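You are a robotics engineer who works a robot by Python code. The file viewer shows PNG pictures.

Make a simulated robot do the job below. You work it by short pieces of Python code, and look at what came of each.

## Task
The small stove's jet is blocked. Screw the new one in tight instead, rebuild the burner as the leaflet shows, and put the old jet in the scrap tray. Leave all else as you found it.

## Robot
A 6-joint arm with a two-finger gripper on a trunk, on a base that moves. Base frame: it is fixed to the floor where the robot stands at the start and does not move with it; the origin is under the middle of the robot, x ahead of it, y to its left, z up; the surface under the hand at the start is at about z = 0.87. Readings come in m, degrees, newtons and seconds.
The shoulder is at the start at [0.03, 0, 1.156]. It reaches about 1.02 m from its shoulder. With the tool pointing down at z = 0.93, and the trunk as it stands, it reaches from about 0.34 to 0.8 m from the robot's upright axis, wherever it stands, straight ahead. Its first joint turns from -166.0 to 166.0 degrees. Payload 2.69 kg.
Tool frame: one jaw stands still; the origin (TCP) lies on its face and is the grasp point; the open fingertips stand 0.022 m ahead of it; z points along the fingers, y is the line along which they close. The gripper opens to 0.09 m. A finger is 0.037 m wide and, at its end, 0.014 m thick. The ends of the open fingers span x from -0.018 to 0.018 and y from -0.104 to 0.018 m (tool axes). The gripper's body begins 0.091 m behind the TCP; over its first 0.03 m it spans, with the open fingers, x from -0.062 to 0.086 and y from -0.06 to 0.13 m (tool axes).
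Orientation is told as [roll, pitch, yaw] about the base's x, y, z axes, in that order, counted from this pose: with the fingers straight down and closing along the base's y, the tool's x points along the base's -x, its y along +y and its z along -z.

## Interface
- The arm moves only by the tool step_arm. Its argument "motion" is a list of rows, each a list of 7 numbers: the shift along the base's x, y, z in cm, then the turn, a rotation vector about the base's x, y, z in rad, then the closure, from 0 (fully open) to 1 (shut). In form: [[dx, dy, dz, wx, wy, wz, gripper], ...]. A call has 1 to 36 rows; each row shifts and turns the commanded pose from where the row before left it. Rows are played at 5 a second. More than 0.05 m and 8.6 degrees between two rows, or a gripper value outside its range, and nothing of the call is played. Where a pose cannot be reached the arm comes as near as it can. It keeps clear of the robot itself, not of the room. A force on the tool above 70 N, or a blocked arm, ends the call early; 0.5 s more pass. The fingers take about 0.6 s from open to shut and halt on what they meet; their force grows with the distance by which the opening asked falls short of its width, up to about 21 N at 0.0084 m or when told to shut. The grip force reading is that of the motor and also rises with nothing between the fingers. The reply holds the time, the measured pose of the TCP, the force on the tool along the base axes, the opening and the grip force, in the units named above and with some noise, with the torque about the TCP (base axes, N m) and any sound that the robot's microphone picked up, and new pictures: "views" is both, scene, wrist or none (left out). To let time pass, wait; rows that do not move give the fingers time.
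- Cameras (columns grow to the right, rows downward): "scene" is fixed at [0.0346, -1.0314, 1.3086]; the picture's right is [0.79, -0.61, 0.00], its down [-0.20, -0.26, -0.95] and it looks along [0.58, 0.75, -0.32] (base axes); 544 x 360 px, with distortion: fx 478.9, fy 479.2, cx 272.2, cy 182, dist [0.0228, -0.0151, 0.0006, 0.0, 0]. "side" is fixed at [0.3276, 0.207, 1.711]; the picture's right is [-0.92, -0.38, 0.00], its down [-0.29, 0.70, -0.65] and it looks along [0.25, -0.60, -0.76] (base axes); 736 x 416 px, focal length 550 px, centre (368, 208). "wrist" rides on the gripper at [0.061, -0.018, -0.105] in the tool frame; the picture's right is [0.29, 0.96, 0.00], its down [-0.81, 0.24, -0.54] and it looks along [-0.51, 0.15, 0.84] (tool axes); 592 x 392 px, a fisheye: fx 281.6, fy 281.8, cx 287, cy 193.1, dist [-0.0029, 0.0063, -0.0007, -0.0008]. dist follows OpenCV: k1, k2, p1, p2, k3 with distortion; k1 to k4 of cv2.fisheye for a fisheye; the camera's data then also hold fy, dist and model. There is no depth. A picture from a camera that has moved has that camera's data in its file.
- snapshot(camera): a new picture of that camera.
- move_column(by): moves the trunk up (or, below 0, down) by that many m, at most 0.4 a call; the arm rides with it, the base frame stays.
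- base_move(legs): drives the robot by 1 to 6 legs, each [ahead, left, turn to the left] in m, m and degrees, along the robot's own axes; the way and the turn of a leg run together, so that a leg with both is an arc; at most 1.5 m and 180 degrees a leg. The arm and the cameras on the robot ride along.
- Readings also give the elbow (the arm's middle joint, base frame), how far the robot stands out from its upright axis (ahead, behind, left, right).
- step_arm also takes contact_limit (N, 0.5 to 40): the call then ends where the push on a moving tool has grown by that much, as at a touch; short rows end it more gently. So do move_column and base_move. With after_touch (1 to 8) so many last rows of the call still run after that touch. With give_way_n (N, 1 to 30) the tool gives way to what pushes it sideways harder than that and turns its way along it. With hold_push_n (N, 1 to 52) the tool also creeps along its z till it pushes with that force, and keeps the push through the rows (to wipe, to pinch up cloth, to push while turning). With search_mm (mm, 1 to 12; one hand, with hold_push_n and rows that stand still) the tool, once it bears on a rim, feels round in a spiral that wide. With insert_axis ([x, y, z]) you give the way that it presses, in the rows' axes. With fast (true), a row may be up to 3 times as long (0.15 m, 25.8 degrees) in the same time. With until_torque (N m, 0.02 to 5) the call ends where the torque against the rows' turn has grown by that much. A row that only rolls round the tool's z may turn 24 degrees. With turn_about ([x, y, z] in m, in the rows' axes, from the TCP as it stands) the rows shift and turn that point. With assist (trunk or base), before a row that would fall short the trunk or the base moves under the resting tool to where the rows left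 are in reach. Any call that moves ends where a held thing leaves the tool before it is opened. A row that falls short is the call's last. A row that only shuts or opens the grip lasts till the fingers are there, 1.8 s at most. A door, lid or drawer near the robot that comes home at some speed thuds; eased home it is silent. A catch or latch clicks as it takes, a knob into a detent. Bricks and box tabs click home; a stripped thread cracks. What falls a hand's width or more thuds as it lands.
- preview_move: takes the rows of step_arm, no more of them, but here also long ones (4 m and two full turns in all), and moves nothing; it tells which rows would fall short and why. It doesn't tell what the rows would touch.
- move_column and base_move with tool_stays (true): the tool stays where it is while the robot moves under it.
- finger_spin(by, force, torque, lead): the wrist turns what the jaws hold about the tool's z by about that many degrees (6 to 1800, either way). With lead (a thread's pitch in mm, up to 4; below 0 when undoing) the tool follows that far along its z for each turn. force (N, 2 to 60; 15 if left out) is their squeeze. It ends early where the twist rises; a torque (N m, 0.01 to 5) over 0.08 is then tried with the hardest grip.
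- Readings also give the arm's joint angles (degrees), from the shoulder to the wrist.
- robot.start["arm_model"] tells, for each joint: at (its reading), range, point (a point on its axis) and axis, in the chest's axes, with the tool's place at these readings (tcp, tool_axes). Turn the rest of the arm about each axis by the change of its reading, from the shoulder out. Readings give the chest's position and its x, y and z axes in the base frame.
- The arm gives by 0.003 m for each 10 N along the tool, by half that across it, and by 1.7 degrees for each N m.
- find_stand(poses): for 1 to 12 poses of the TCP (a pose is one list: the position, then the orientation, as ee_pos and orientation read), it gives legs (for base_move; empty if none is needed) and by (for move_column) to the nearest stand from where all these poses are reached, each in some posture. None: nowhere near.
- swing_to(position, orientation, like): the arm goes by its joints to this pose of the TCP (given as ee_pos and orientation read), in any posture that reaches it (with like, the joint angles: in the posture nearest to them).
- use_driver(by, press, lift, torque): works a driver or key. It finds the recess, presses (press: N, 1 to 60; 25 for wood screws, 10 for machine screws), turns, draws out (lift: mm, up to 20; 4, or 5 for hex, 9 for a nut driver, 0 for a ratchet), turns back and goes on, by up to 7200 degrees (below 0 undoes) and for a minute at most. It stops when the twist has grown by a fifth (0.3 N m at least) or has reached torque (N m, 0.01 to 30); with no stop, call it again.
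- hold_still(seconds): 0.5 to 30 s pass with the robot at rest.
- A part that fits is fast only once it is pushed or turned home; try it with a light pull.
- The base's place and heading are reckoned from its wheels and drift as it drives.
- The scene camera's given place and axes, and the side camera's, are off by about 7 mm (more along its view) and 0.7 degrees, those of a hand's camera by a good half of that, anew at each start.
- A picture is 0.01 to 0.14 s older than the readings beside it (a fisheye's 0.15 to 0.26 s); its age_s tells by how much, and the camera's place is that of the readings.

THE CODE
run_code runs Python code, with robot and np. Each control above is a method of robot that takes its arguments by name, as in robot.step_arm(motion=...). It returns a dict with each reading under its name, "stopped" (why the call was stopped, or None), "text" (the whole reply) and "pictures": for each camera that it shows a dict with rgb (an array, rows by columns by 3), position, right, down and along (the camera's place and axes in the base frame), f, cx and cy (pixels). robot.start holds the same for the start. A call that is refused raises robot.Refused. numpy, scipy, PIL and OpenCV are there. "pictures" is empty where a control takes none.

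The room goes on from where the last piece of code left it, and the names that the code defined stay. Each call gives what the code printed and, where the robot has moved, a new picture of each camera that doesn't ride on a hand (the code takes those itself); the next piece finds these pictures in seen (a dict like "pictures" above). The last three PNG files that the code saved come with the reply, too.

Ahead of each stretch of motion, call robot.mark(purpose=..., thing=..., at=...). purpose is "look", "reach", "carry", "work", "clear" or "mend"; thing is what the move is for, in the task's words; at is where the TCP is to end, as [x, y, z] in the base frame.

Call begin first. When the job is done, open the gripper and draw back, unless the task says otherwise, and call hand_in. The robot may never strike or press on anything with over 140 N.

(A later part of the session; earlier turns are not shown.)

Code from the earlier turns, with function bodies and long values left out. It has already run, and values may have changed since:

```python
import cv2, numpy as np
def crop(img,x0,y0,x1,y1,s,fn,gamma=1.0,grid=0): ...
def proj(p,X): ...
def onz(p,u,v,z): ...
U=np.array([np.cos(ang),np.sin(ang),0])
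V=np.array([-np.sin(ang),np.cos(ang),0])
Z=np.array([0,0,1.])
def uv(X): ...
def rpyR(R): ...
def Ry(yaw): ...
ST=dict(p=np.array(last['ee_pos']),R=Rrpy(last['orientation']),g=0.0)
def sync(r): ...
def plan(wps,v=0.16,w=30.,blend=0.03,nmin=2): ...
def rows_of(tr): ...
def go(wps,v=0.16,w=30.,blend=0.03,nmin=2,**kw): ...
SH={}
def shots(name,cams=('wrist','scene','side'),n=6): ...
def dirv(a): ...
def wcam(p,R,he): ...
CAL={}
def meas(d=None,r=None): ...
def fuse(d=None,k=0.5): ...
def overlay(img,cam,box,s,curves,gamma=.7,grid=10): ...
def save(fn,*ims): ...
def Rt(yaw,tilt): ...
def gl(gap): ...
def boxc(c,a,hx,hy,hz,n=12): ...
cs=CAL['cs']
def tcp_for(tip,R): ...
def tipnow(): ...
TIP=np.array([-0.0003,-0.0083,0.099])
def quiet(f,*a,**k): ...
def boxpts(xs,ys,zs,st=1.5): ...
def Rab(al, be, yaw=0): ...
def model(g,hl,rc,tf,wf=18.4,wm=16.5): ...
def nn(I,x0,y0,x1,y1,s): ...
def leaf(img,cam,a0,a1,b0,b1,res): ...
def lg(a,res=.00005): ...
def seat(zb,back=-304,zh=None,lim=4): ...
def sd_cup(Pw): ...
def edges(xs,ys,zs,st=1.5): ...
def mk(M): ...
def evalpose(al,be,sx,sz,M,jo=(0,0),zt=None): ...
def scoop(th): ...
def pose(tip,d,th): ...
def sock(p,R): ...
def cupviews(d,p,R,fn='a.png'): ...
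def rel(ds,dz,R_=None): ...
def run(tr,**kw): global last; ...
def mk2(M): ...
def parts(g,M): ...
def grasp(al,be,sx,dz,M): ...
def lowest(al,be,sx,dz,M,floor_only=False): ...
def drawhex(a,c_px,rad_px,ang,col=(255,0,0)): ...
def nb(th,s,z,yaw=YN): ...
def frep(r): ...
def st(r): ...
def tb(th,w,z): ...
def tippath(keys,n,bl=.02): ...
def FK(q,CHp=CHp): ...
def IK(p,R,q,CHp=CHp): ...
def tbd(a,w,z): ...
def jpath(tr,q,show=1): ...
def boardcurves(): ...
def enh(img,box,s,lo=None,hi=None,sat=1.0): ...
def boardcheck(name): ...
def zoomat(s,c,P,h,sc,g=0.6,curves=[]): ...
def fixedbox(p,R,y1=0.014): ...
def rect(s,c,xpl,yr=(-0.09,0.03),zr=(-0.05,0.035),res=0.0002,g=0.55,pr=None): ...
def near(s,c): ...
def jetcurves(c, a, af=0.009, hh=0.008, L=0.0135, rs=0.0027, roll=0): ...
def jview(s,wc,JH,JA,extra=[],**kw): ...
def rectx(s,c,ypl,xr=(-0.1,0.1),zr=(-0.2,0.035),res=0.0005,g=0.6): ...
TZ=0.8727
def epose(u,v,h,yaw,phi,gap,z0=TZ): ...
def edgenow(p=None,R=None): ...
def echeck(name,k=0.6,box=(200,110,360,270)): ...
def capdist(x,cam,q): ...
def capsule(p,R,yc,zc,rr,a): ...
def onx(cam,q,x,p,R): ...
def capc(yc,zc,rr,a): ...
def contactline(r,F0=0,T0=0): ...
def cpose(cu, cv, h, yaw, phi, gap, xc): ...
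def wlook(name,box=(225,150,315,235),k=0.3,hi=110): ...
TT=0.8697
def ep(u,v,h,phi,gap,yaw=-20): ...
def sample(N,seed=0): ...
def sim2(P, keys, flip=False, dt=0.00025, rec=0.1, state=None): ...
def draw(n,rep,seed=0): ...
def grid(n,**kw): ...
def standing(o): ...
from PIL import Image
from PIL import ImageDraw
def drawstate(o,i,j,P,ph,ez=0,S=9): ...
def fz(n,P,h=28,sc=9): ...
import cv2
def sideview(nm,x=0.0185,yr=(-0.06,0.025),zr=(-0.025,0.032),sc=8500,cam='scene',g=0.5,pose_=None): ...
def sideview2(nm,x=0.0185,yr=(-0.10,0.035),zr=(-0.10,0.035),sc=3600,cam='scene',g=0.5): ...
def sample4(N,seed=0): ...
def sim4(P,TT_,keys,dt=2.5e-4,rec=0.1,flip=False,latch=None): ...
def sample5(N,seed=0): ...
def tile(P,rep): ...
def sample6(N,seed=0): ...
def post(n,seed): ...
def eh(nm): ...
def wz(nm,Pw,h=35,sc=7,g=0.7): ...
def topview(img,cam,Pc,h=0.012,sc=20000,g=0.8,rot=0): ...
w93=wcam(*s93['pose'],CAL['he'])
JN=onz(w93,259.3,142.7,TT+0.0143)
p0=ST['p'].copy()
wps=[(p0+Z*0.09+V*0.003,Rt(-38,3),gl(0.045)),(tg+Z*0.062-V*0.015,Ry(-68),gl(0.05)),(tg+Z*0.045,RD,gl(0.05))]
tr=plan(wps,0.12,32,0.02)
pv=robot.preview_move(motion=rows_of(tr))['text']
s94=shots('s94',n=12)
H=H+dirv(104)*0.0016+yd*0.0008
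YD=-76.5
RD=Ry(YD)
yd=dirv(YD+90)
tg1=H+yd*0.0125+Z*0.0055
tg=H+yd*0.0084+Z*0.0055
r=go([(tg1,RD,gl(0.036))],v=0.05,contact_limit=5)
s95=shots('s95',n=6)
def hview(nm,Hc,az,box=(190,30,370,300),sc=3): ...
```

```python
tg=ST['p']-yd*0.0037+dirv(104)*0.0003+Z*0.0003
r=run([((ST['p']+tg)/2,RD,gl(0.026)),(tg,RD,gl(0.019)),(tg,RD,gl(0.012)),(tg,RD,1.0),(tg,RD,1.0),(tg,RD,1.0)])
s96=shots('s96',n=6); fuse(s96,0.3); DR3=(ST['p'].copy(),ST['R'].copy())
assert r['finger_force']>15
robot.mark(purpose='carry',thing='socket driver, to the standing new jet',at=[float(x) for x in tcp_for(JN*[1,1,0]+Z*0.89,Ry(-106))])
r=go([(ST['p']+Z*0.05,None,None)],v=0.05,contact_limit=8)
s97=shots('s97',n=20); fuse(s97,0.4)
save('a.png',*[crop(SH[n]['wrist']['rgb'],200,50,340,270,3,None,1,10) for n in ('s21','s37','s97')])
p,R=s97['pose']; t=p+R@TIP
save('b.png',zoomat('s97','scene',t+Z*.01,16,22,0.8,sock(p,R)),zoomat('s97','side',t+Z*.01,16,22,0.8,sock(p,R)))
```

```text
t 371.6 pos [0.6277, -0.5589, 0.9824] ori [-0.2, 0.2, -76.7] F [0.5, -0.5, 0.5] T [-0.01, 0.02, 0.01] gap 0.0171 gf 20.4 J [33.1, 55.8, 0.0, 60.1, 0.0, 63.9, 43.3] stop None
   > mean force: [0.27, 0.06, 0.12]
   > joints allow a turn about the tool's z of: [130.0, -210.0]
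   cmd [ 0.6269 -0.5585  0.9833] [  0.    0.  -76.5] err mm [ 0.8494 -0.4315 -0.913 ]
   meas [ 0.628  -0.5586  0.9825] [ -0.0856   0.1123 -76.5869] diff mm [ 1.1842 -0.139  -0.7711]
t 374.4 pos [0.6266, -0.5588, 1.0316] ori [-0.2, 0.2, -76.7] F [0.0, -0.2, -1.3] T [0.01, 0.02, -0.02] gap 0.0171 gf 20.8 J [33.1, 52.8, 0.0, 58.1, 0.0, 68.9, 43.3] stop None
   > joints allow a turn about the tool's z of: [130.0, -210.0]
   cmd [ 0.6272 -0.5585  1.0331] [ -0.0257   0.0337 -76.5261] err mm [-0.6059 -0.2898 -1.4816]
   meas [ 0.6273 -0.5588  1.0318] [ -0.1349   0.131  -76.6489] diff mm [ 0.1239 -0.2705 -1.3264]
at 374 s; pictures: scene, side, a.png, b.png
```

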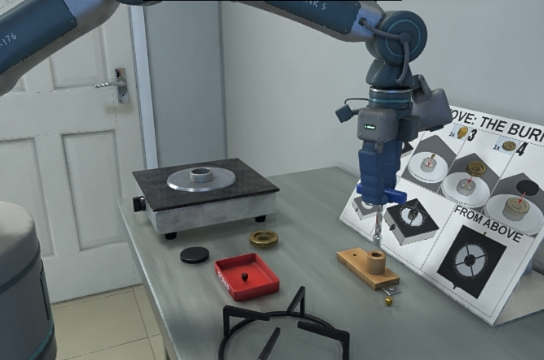

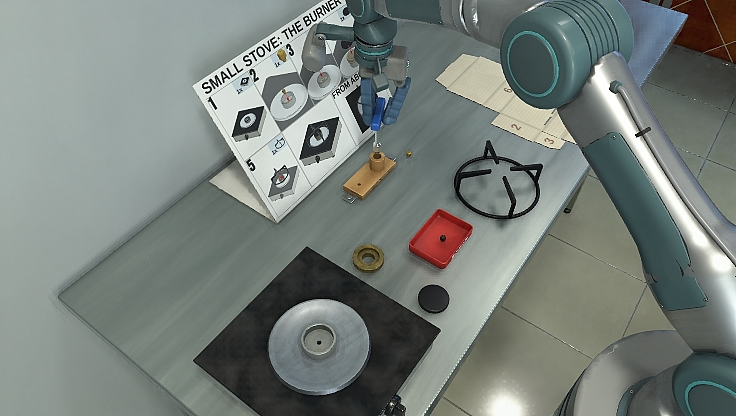

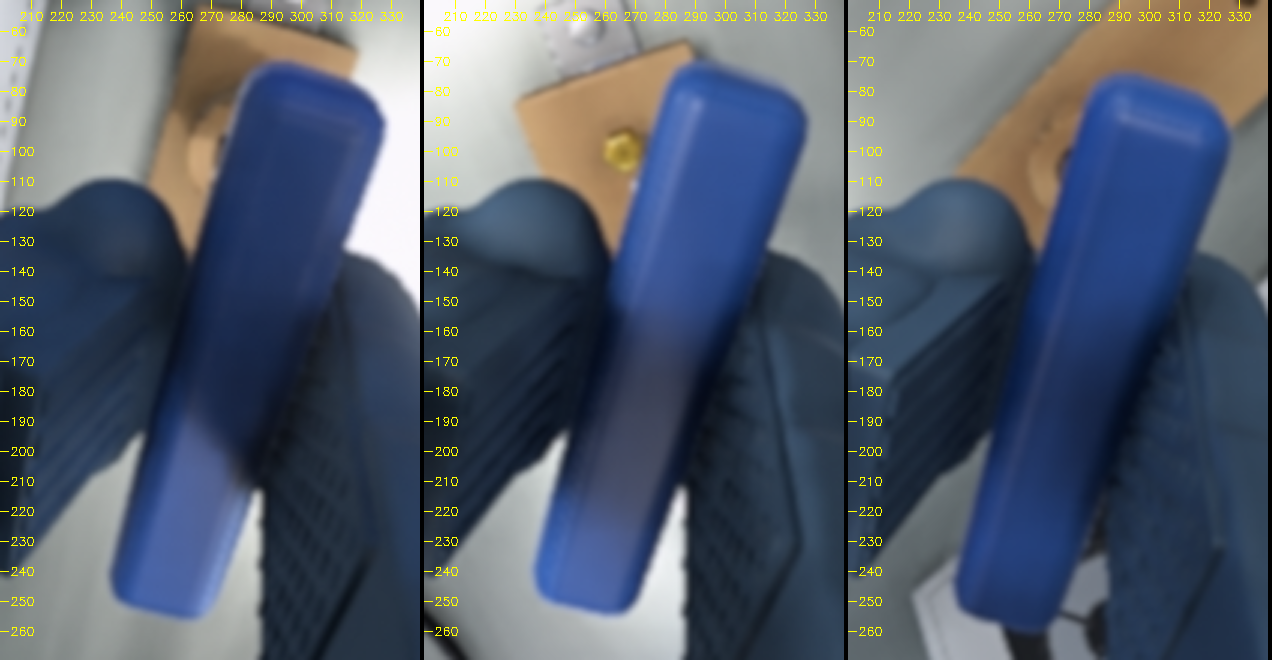

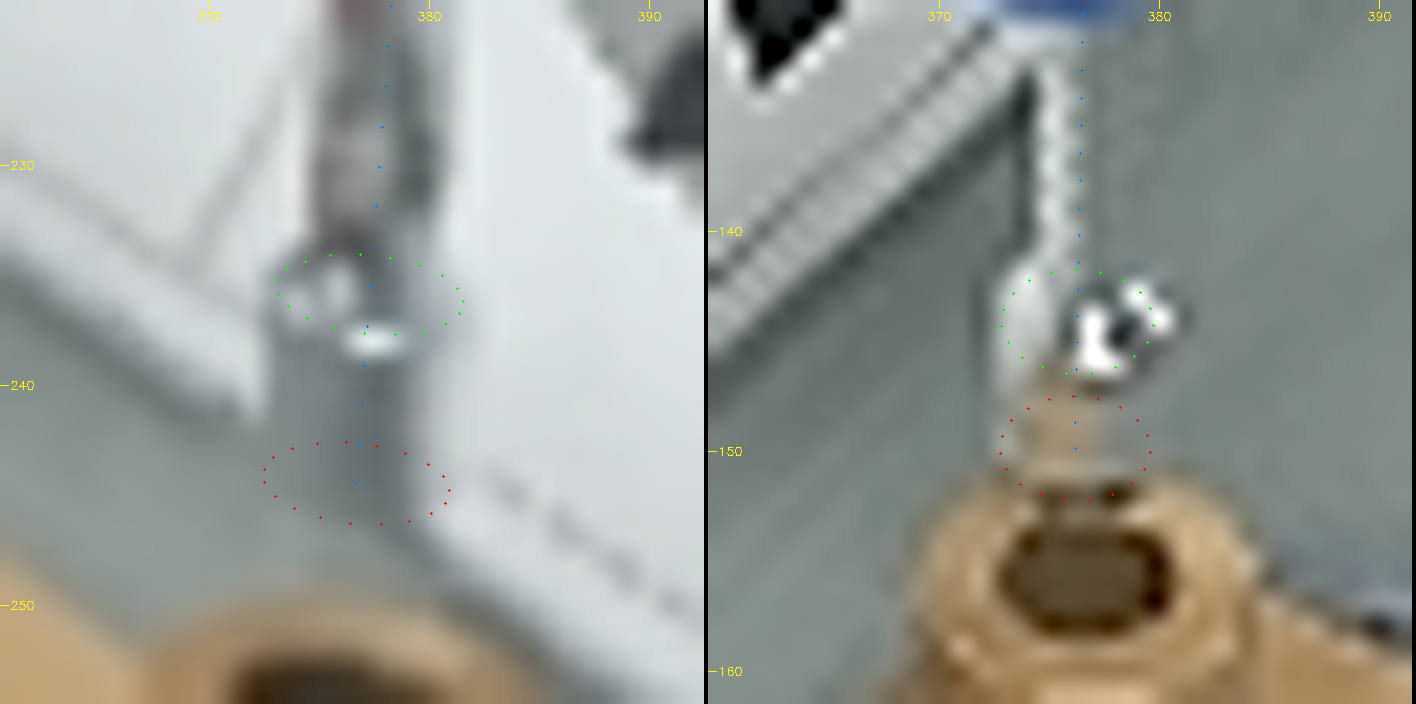

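```python
YC=-106.; RC=Ry(YC); JN0=JN*[1,1,0]
t=tipnow()
wps=[(tcp_for(t*[.45,.45,0]+JN0*.55+Z*0.934,Ry(-93)),Ry(-93),None),(tcp_for(JN0+Z*0.915,RC),RC,None),(tcp_for(JN0+Z*0.8945,RC),RC,None)]
r=go(wps,v=0.06,w=25,blend=0.012)
s98=shots('s98',n=40); fuse(s98,0.4); p,R=s98['pose']; t=p+R@TIP; print(uv(t))
def dif(n1,n0,c,P,h,sc,k=3):
    q=proj(cs[c],P)[0].astype(int); x0,y0=q[0]-h,q[1]-h
    a=SH[n1][c]['rgb'].astype(float); b=SH[n0][c]['rgb'].astype(float); ra=np.median(a[y0:y0+2*h,x0:x0+2*h]/(b[y0:y0+2*h,x0:x0+2*h]+1),axis=(0,1))
    d=np.clip(128+k*(a-b*ra),0,255).astype(np.uint8); return overlay(d,cs[c],(x0,y0,x0+2*h,y0+2*h),sc,[],1,5)
jc=jetcurves(JN0+Z*(TZ+.0133),-Z,hh=.0083,L=.0133,roll=44)
save('a.png',zoomat('s98','scene',t,16,22,0.9,sock(p,R)+jc),dif('s98','s97','scene',t,16,22))
save('b.png',zoomat('s98','side',t,12,29,0.9,sock(p,R)+jc),dif('s98','s97','side',t,12,29))
save('c.png',crop(s98['wrist']['rgb'],240,80,310,150,10,None,.8,10))
```

```text
t 377.4 pos [0.5789, -0.6318, 0.9936] ori [0.1, -0.2, -106.1] F [0.0, 0.3, -0.2] T [0.01, 0.0, 0.03] gap 0.0171 gf 21.2 J [40.1, 55.9, 0.0, 58.0, -0.2, 65.6, 65.7] stop None
   > joints allow a turn about the tool's z of: [100.0, -230.0]
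   cmd [ 0.5793 -0.6323  0.9935] [   0.    0. -106.] err mm [-0.356   0.4784  0.1   ]
   meas [ 0.5796 -0.6328  0.9934] [   0.163   -0.255 -106.035] diff mm [ 0.299  -0.5428 -0.1455]
[ 0.7045 -0.4774  0.8944]
at 377 s; pictures: scene, side, a.png, b.png, c.png
```

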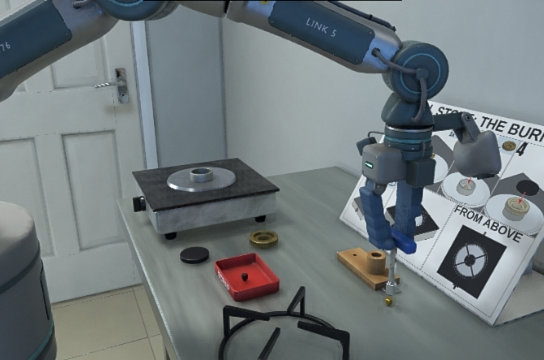

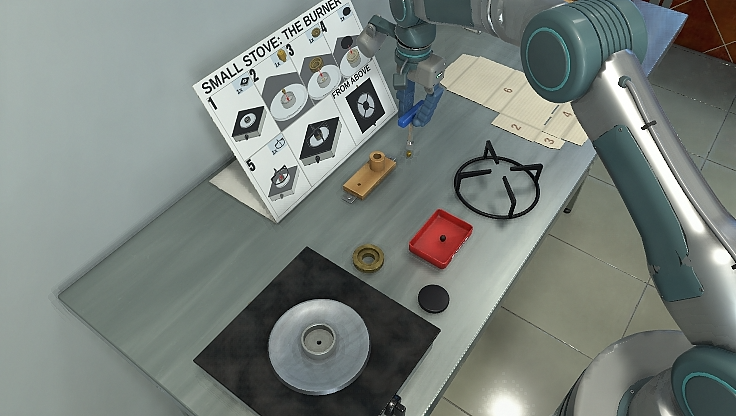

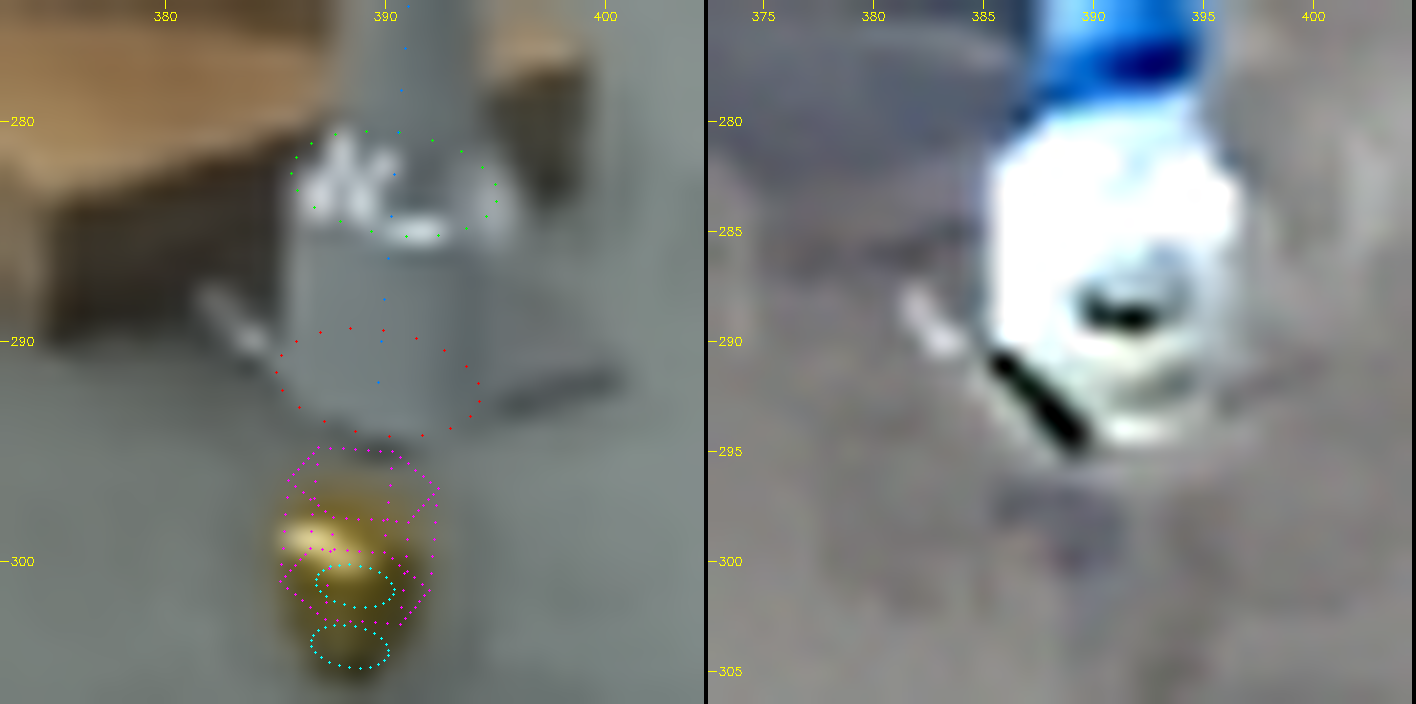

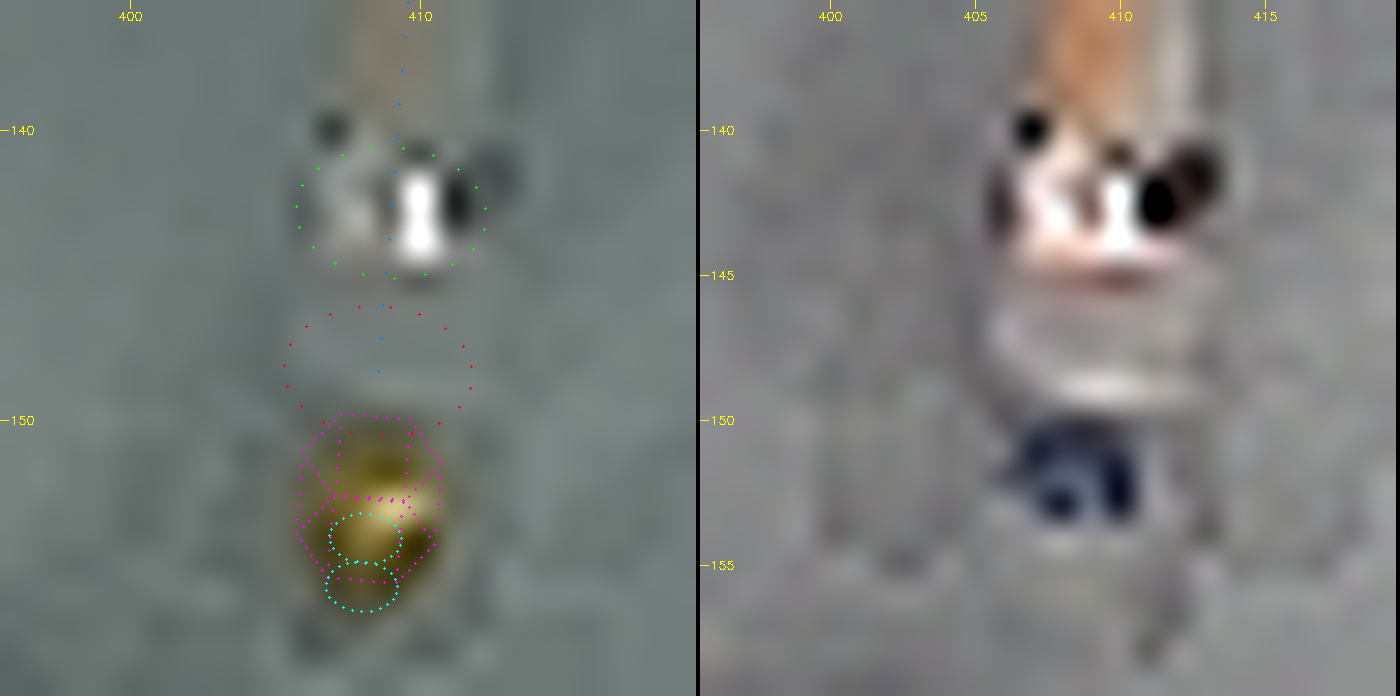

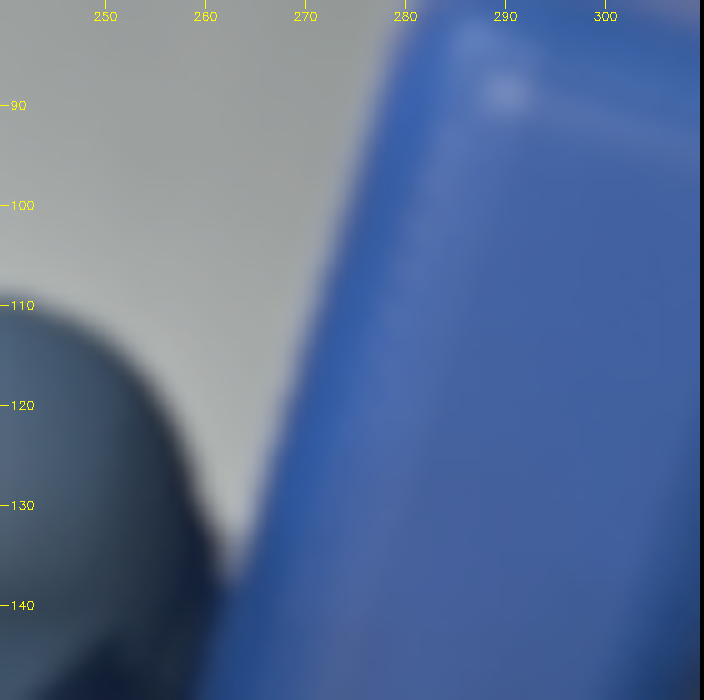

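```python
def vplane(img,cam,P0,hw=0.014,zr=(-0.004,0.06),sc=14000,pos=None,axis=Z):
    pos=np.array(pos); d=P0-pos; rt=np.cross(d,axis); rt/=np.linalg.norm(rt)
    a=np.arange(-hw,hw,1/sc); b=np.arange(zr[1],zr[0],-1/sc); A,B=np.meshgrid(a,b)
    q=proj(cam,P0+A.reshape(-1,1)*rt+B.reshape(-1,1)*axis).astype(np.float32).reshape(*A.shape,2)
    return cv2.remap(img.astype(np.float32),q[...,0],q[...,1],cv2.INTER_CUBIC),rt
def vshow(n1,n0,P0,zr=(-0.004,0.06),sc=14000,hw=0.013,k=4,axis=Z,fn='a.png'):
    out=[]
    for c in ('scene','side'):
        a,rt=vplane(SH[n1][c]['rgb'],cs[c],P0,hw,zr,sc,SH[n1][c]['position'],axis); b,_=vplane(SH[n0][c]['rgb'],cs[c],P0,hw,zr,sc,SH[n1][c]['position'],axis)
        ra=np.median(a/(b+1),axis=(0,1)); print(c,'right uv',np.round(uv(rt),2))
        m=np.median(a)
        for im in (np.clip(128+2.2*(a-m),0,255),np.clip(128+k*(a-b*ra),0,255)):
            I=Image.fromarray(im.astype(np.uint8)); D=ImageDraw.Draw(I)
            for z in np.arange(np.ceil(zr[0]/0.005)*0.005,zr[1],0.005):
                for x in (-0.008,-0.005,0,0.005,0.008): X_,Y_=(x+hw)*sc,(zr[1]-z)*sc; D.ellipse([X_-1.5,Y_-1.5,X_+1.5,Y_+1.5],fill='red')
                D.text((2,(zr[1]-z)*sc-5),f'{z*1000:.0f}',fill='yellow')
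            out.append(np.array(I))
    save(fn,*out)
vshow('s98','s97',JN0+Z*TZ)
```

```text
scene right uv [ 0.77 -0.64  0.  ]
side right uv [-0.87 -0.5   0.  ]
at 377 s; pictures: a.png
```

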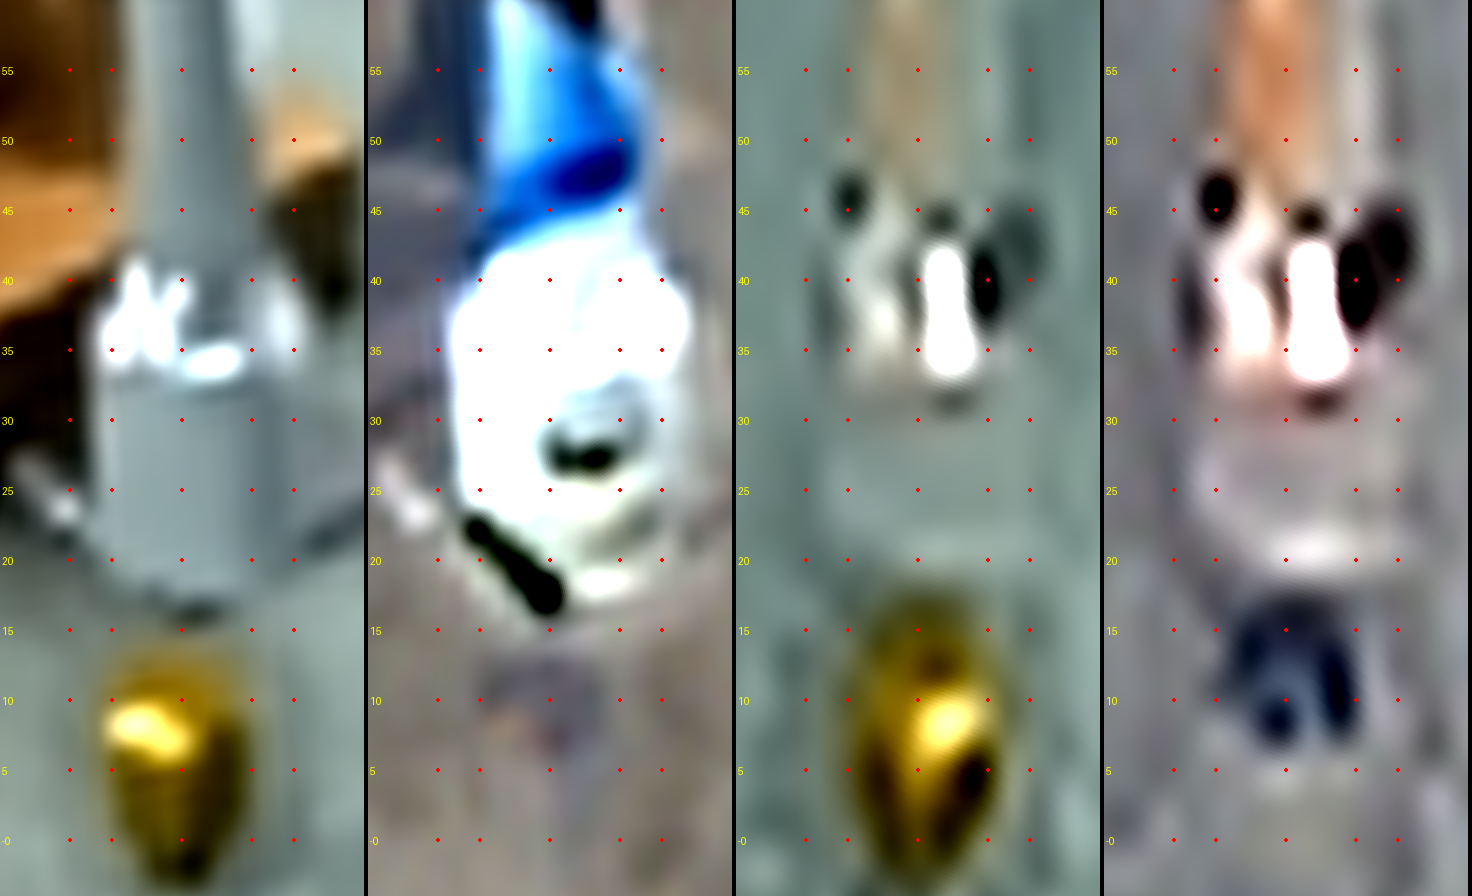

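```python
TIP_old=TIP.copy(); TF=0.8711
t=tipnow(); tt=t+V*0.0017-U*0.0002
TIP=TIP+np.array([-0.0016,0,0]); t1=tipnow(); goal=t1+(tt-t); goal[2]=TF+0.0133+0.0027; print(uv(t1),uv(goal),uv(JN0))
r=go([(tcp_for(goal+Z*0.003,ST['R']),None,None),(tcp_for(goal,ST['R']),None,None)],v=0.012,blend=0.001)
s99=shots('s99',n=40); p,R=meas(s99); print(uv(p+R@TIP),rpyR(R))
vshow('s99','s97',JN0+Z*TZ)
```

```text
[ 0.7044 -0.479   0.8944] [ 0.7042 -0.4773  0.8871] [ 0.7042 -0.4771  0.    ]
t 378.9 pos [0.578, -0.6303, 0.986] ori [0.1, -0.2, -106.1] F [-0.1, 0.5, -1.0] T [-0.02, 0.01, 0.03] gap 0.0171 gf 20.3 J [40.0, 56.1, 0.0, 59.0, -0.2, 64.5, 65.8] stop None
   > joints allow a turn about the tool's z of: [100.0, -230.0]
   cmd [ 0.5796 -0.6308  0.9861] [   0.0652   -0.102  -106.0139] err mm [-1.5839  0.4965 -0.1058]
[ 0.7036 -0.4775  0.8865] [   0.1474   -0.2302 -106.0854]
scene right uv [ 0.77 -0.64  0.  ]
side right uv [-0.87 -0.5   0.  ]
at 379 s; pictures: scene, side, a.png
```

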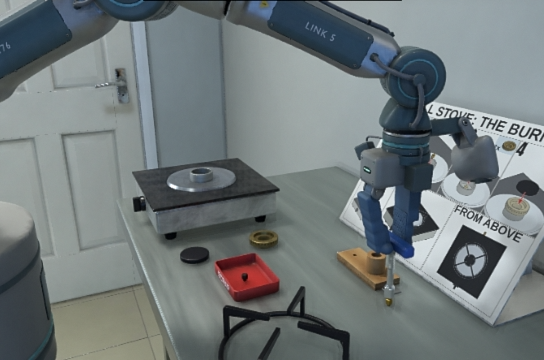

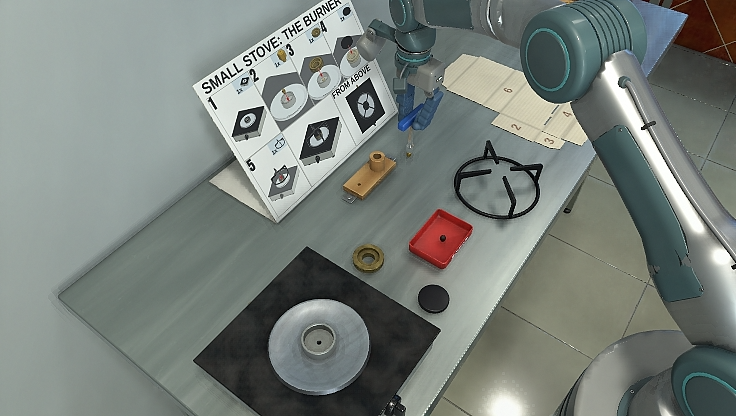

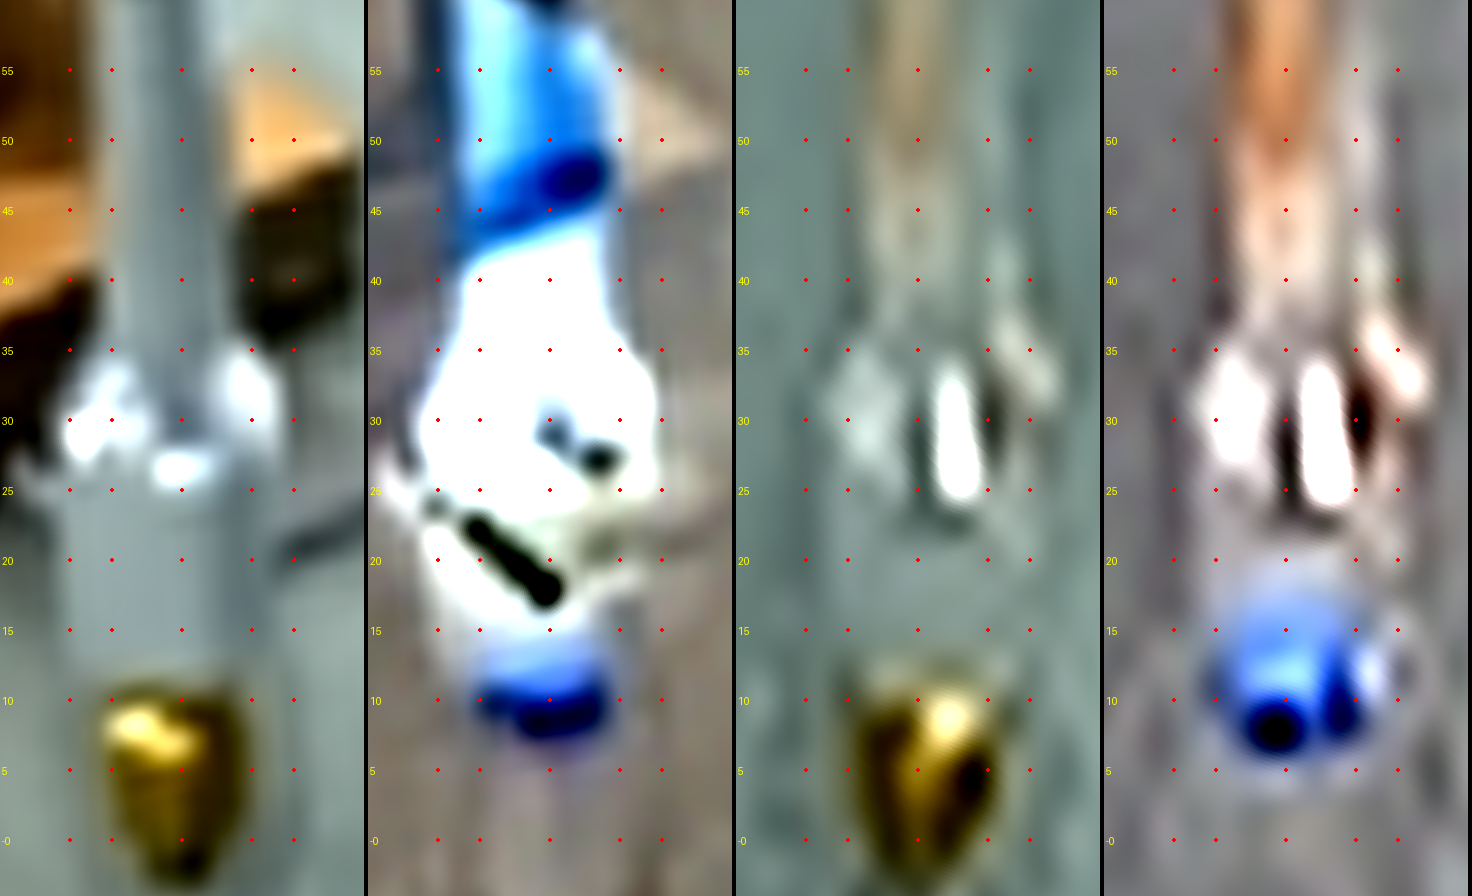

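```python
p0=ST['p'].copy()
r=run([(p0+U*0.0008-Z*0.0003,ST['R'],1.0),(p0+U*0.0013-Z*0.0008,ST['R'],1.0),(p0+U*0.0013-Z*0.001,ST['R'],1.0)])
s100=shots('s100',n=40); p,R=meas(s100); print(uv(p+R@TIP),rpyR(R))
vshow('s100','s97',JN0+Z*TZ)
```

```text
t 379.9 pos [0.5805, -0.6297, 0.9855] ori [0.1, -0.2, -106.1] F [0.4, 0.9, -0.6] T [-0.01, 0.03, -0.02] gap 0.0171 gf 21.3 J [39.9, 56.4, 0.0, 58.4, -0.2, 64.8, 65.9] stop None
   > joints allow a turn about the tool's z of: [100.0, -230.0]
   cmd [ 0.5808 -0.6311  0.9851] [   0.0652   -0.102  -106.0139] err mm [-0.3469  1.4044  0.3942]
[ 0.7054 -0.4768  0.8864] [   0.089    -0.2245 -106.07  ]
scene right uv [ 0.77 -0.64  0.  ]
side right uv [-0.87 -0.5   0.  ]
at 380 s; pictures: scene, side, a.png
```

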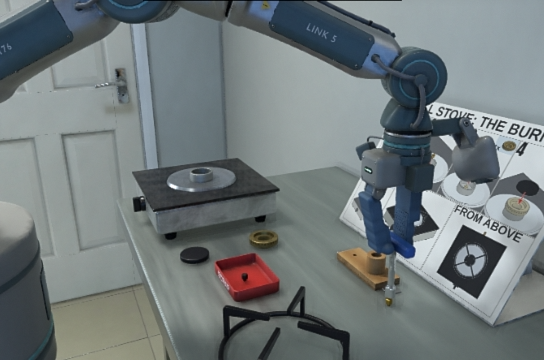

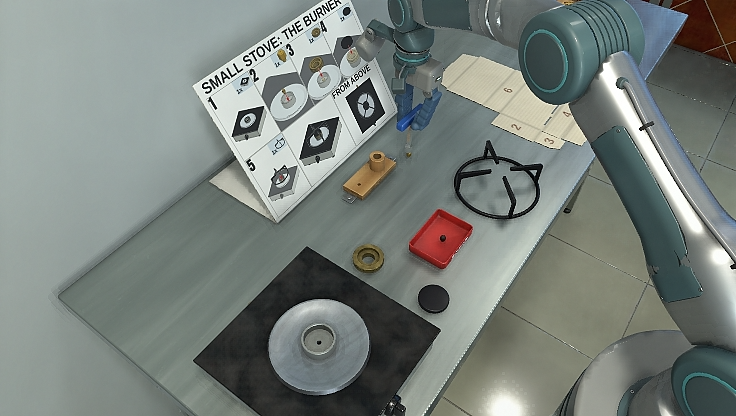

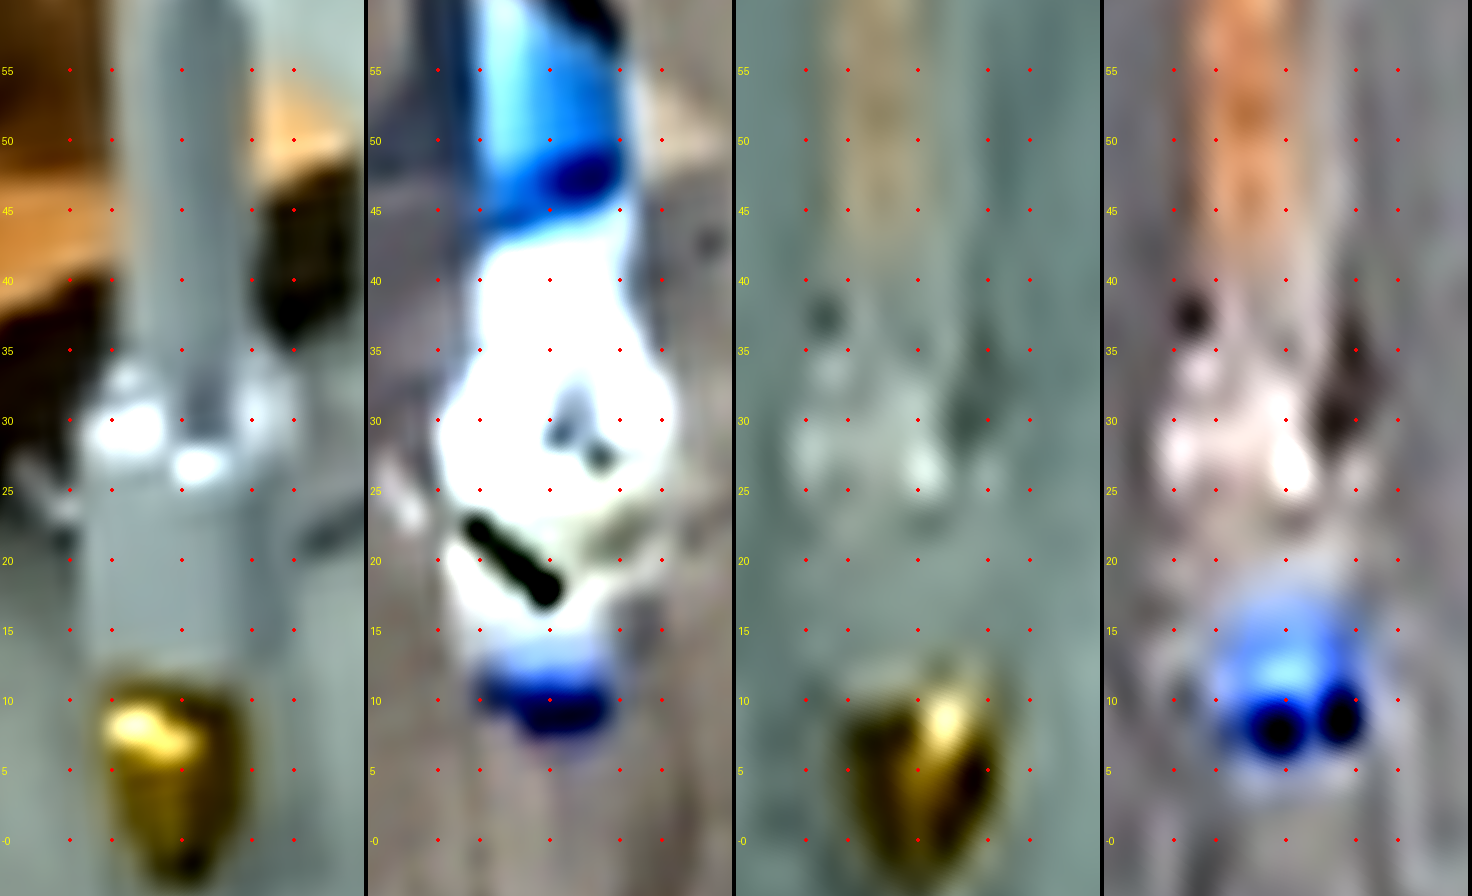

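```python
EE0=np.array([0.5792,-0.6302])
p0=ST['p'].copy()
r=run([(p0-Z*0.0006,ST['R'],1.0),(p0-Z*0.0013,ST['R'],1.0)])
print('off',(np.array(r['ee_pos'][:2])-EE0)*1000)
s101=shots('s101',n=40); p,R=meas(s101); print(uv(p+R@TIP),rpyR(R))
vshow('s101','s97',JN0+Z*TZ)
```

```text
t 380.5 pos [0.5824, -0.6309, 0.9835] ori [0.1, -0.2, -106.0] F [-0.2, -0.9, -1.2] T [0.01, 0.04, 0.01] gap 0.0171 gf 20.9 J [39.9, 56.7, 0.0, 58.1, -0.2, 64.9, 65.9] stop None
   > joints allow a turn about the tool's z of: [100.0, -230.0]
   cmd [ 0.5808 -0.6311  0.9838] [   0.0652   -0.102  -106.0139] err mm [ 1.5531  0.2044 -0.3058]
off [ 3.2 -0.7]
[ 0.7071 -0.4771  0.8852] [   0.1673   -0.2352 -105.9524]
scene right uv [ 0.77 -0.64  0.  ]
side right uv [-0.87 -0.5   0.  ]
at 381 s; pictures: scene, side, a.png
```

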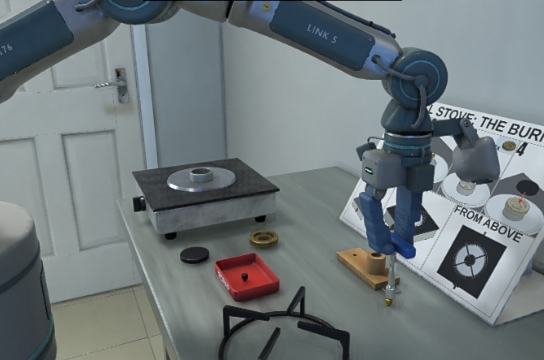

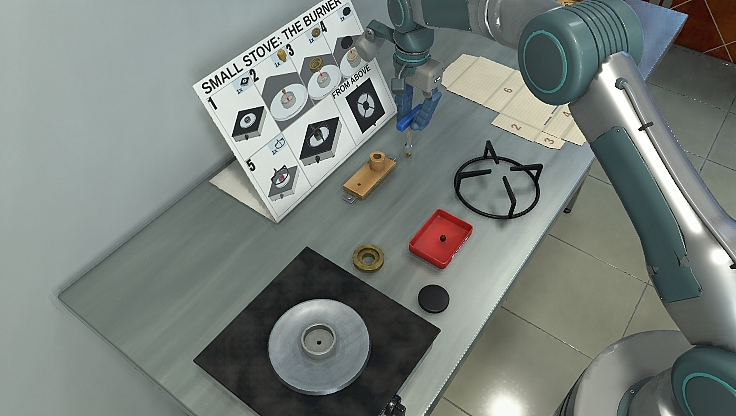

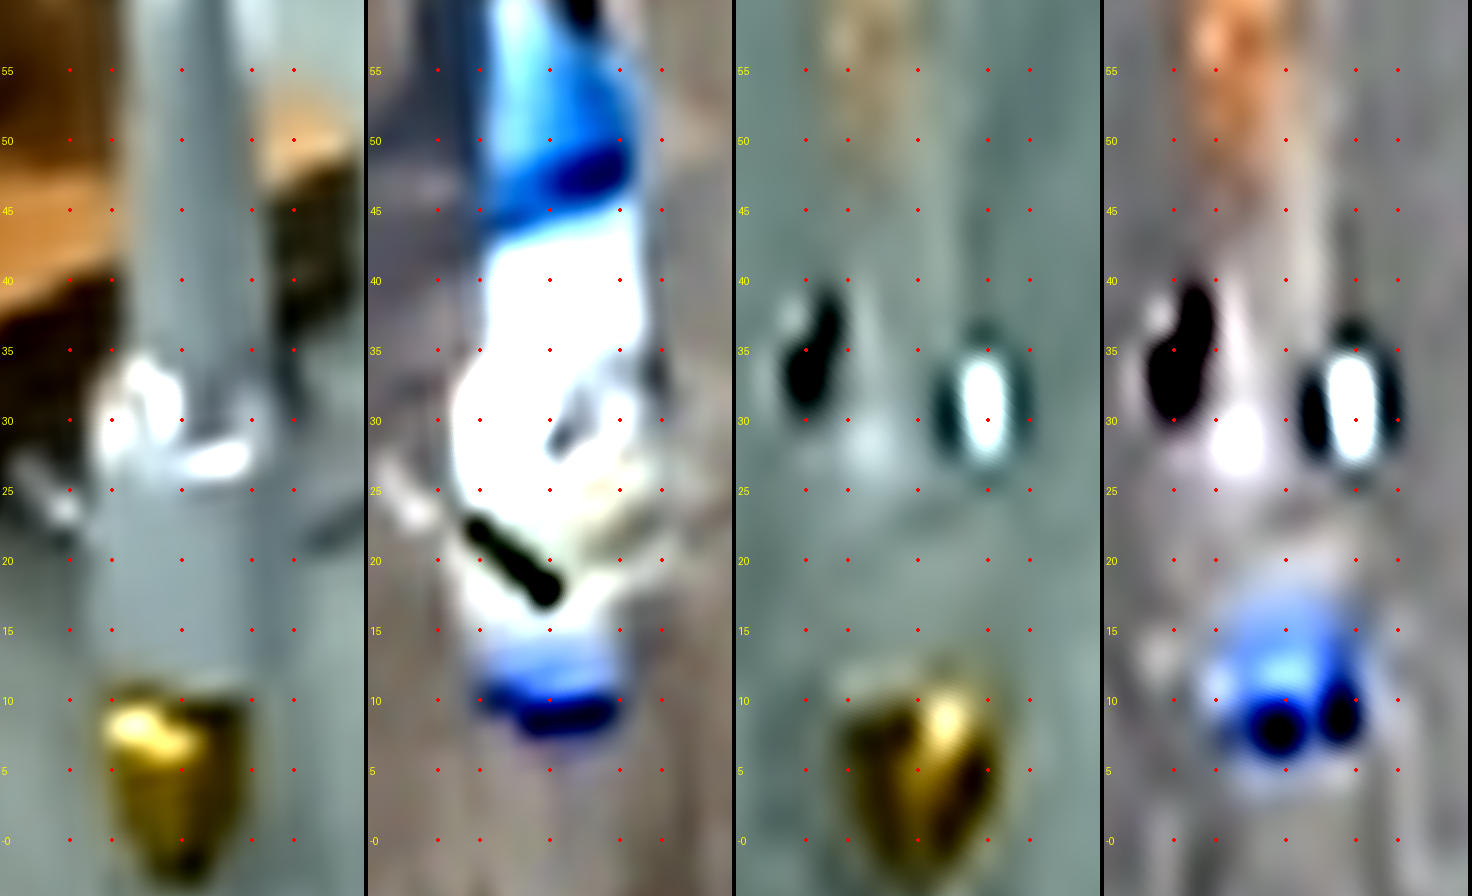

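```python
p0=ST['p'].copy(); d=-U*0.0017-V*0.0003
r=run([(p0+d*.5+Z*0.0003,ST['R'],1.0),(p0+d+Z*0.0003,ST['R'],1.0),(p0+d+Z*0.0003,ST['R'],1.0)])
print('off',(np.array(r['ee_pos'][:2])-EE0)*1000)
s102=shots('s102',n=40); p,R=meas(s102); print(uv(p+R@TIP),rpyR(R))
vshow('s102','s97',JN0+Z*TZ)
```

```text
t 381.6 pos [0.5785, -0.6299, 0.9838] ori [0.1, -0.2, -106.1] F [-0.3, -0.4, 0.2] T [-0.02, 0.0, 0.03] gap 0.0171 gf 20.4 J [40.0, 56.2, 0.0, 58.9, -0.2, 64.5, 65.8] stop None
   > joints allow a turn about the tool's z of: [100.0, -230.0]
   cmd [ 0.5791 -0.631   0.9841] [   0.0652   -0.102  -106.0139] err mm [-0.6242  1.0932 -0.3058]
off [-0.7  0.3]
[ 0.704  -0.4774  0.8855] [   0.1125   -0.2056 -106.0217]
scene right uv [ 0.77 -0.64  0.  ]
side right uv [-0.87 -0.5   0.  ]
at 382 s; pictures: scene, side, a.png
```

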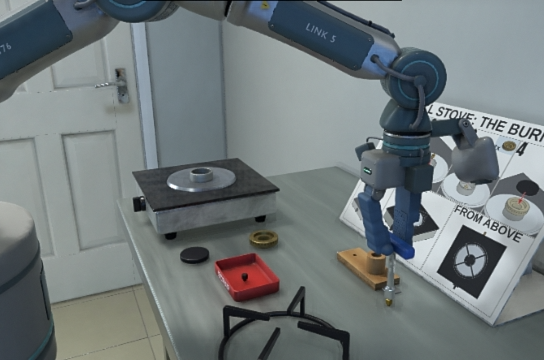

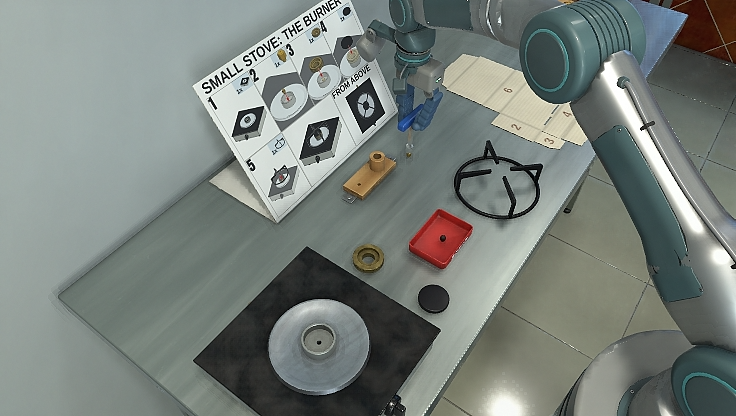

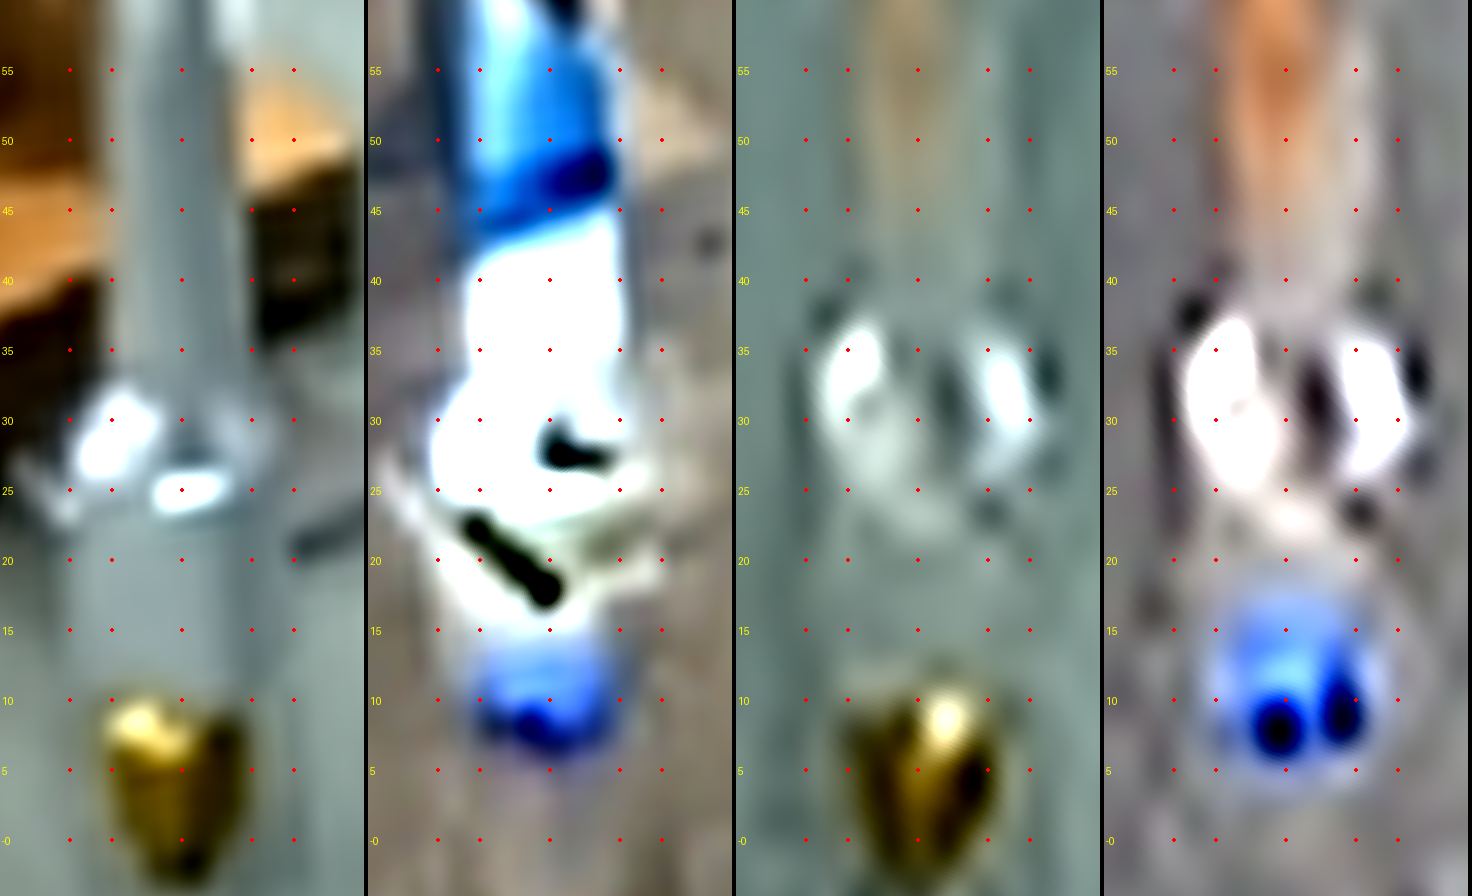

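```python
p0=ST['p'].copy(); d=U*0.0002
robot.mark(purpose='reach',thing='new jet, with the socket',at=[float(x) for x in p0-Z*0.0088])
r=run([(p0+d-Z*z,ST['R'],1.0) for z in (0.0015,0.0033,0.005,0.0066,0.008,0.0088)],contact_limit=2.5)
print('off',(np.array(r['ee_pos'][:2])-EE0)*1000)
s103=shots('s103',n=40); p,R=meas(s103); print(uv(p+R@TIP),rpyR(R))
vshow('s103','s97',JN0+Z*TZ,zr=(-0.008,0.05))
```

```text
t 383.0 pos [0.5776, -0.631, 0.9764] ori [0.1, -0.2, -106.1] F [0.1, -0.9, -1.5] T [0.0, -0.01, -0.03] gap 0.0171 gf 20.2 J [40.1, 56.7, 0.0, 59.4, -0.1, 63.6, 65.7] stop None
   > joints allow a turn about the tool's z of: [100.0, -230.0]
   cmd [ 0.5793 -0.631   0.9753] [   0.0652   -0.102  -106.0139] err mm [-1.7185  0.0406  1.0942]
off [-1.6 -0.8]
[ 0.7033 -0.4783  0.8771] [   0.0971   -0.1522 -106.0292]
scene right uv [ 0.77 -0.64  0.  ]
side right uv [-0.87 -0.5   0.  ]
at 383 s; pictures: scene, side, a.png
```

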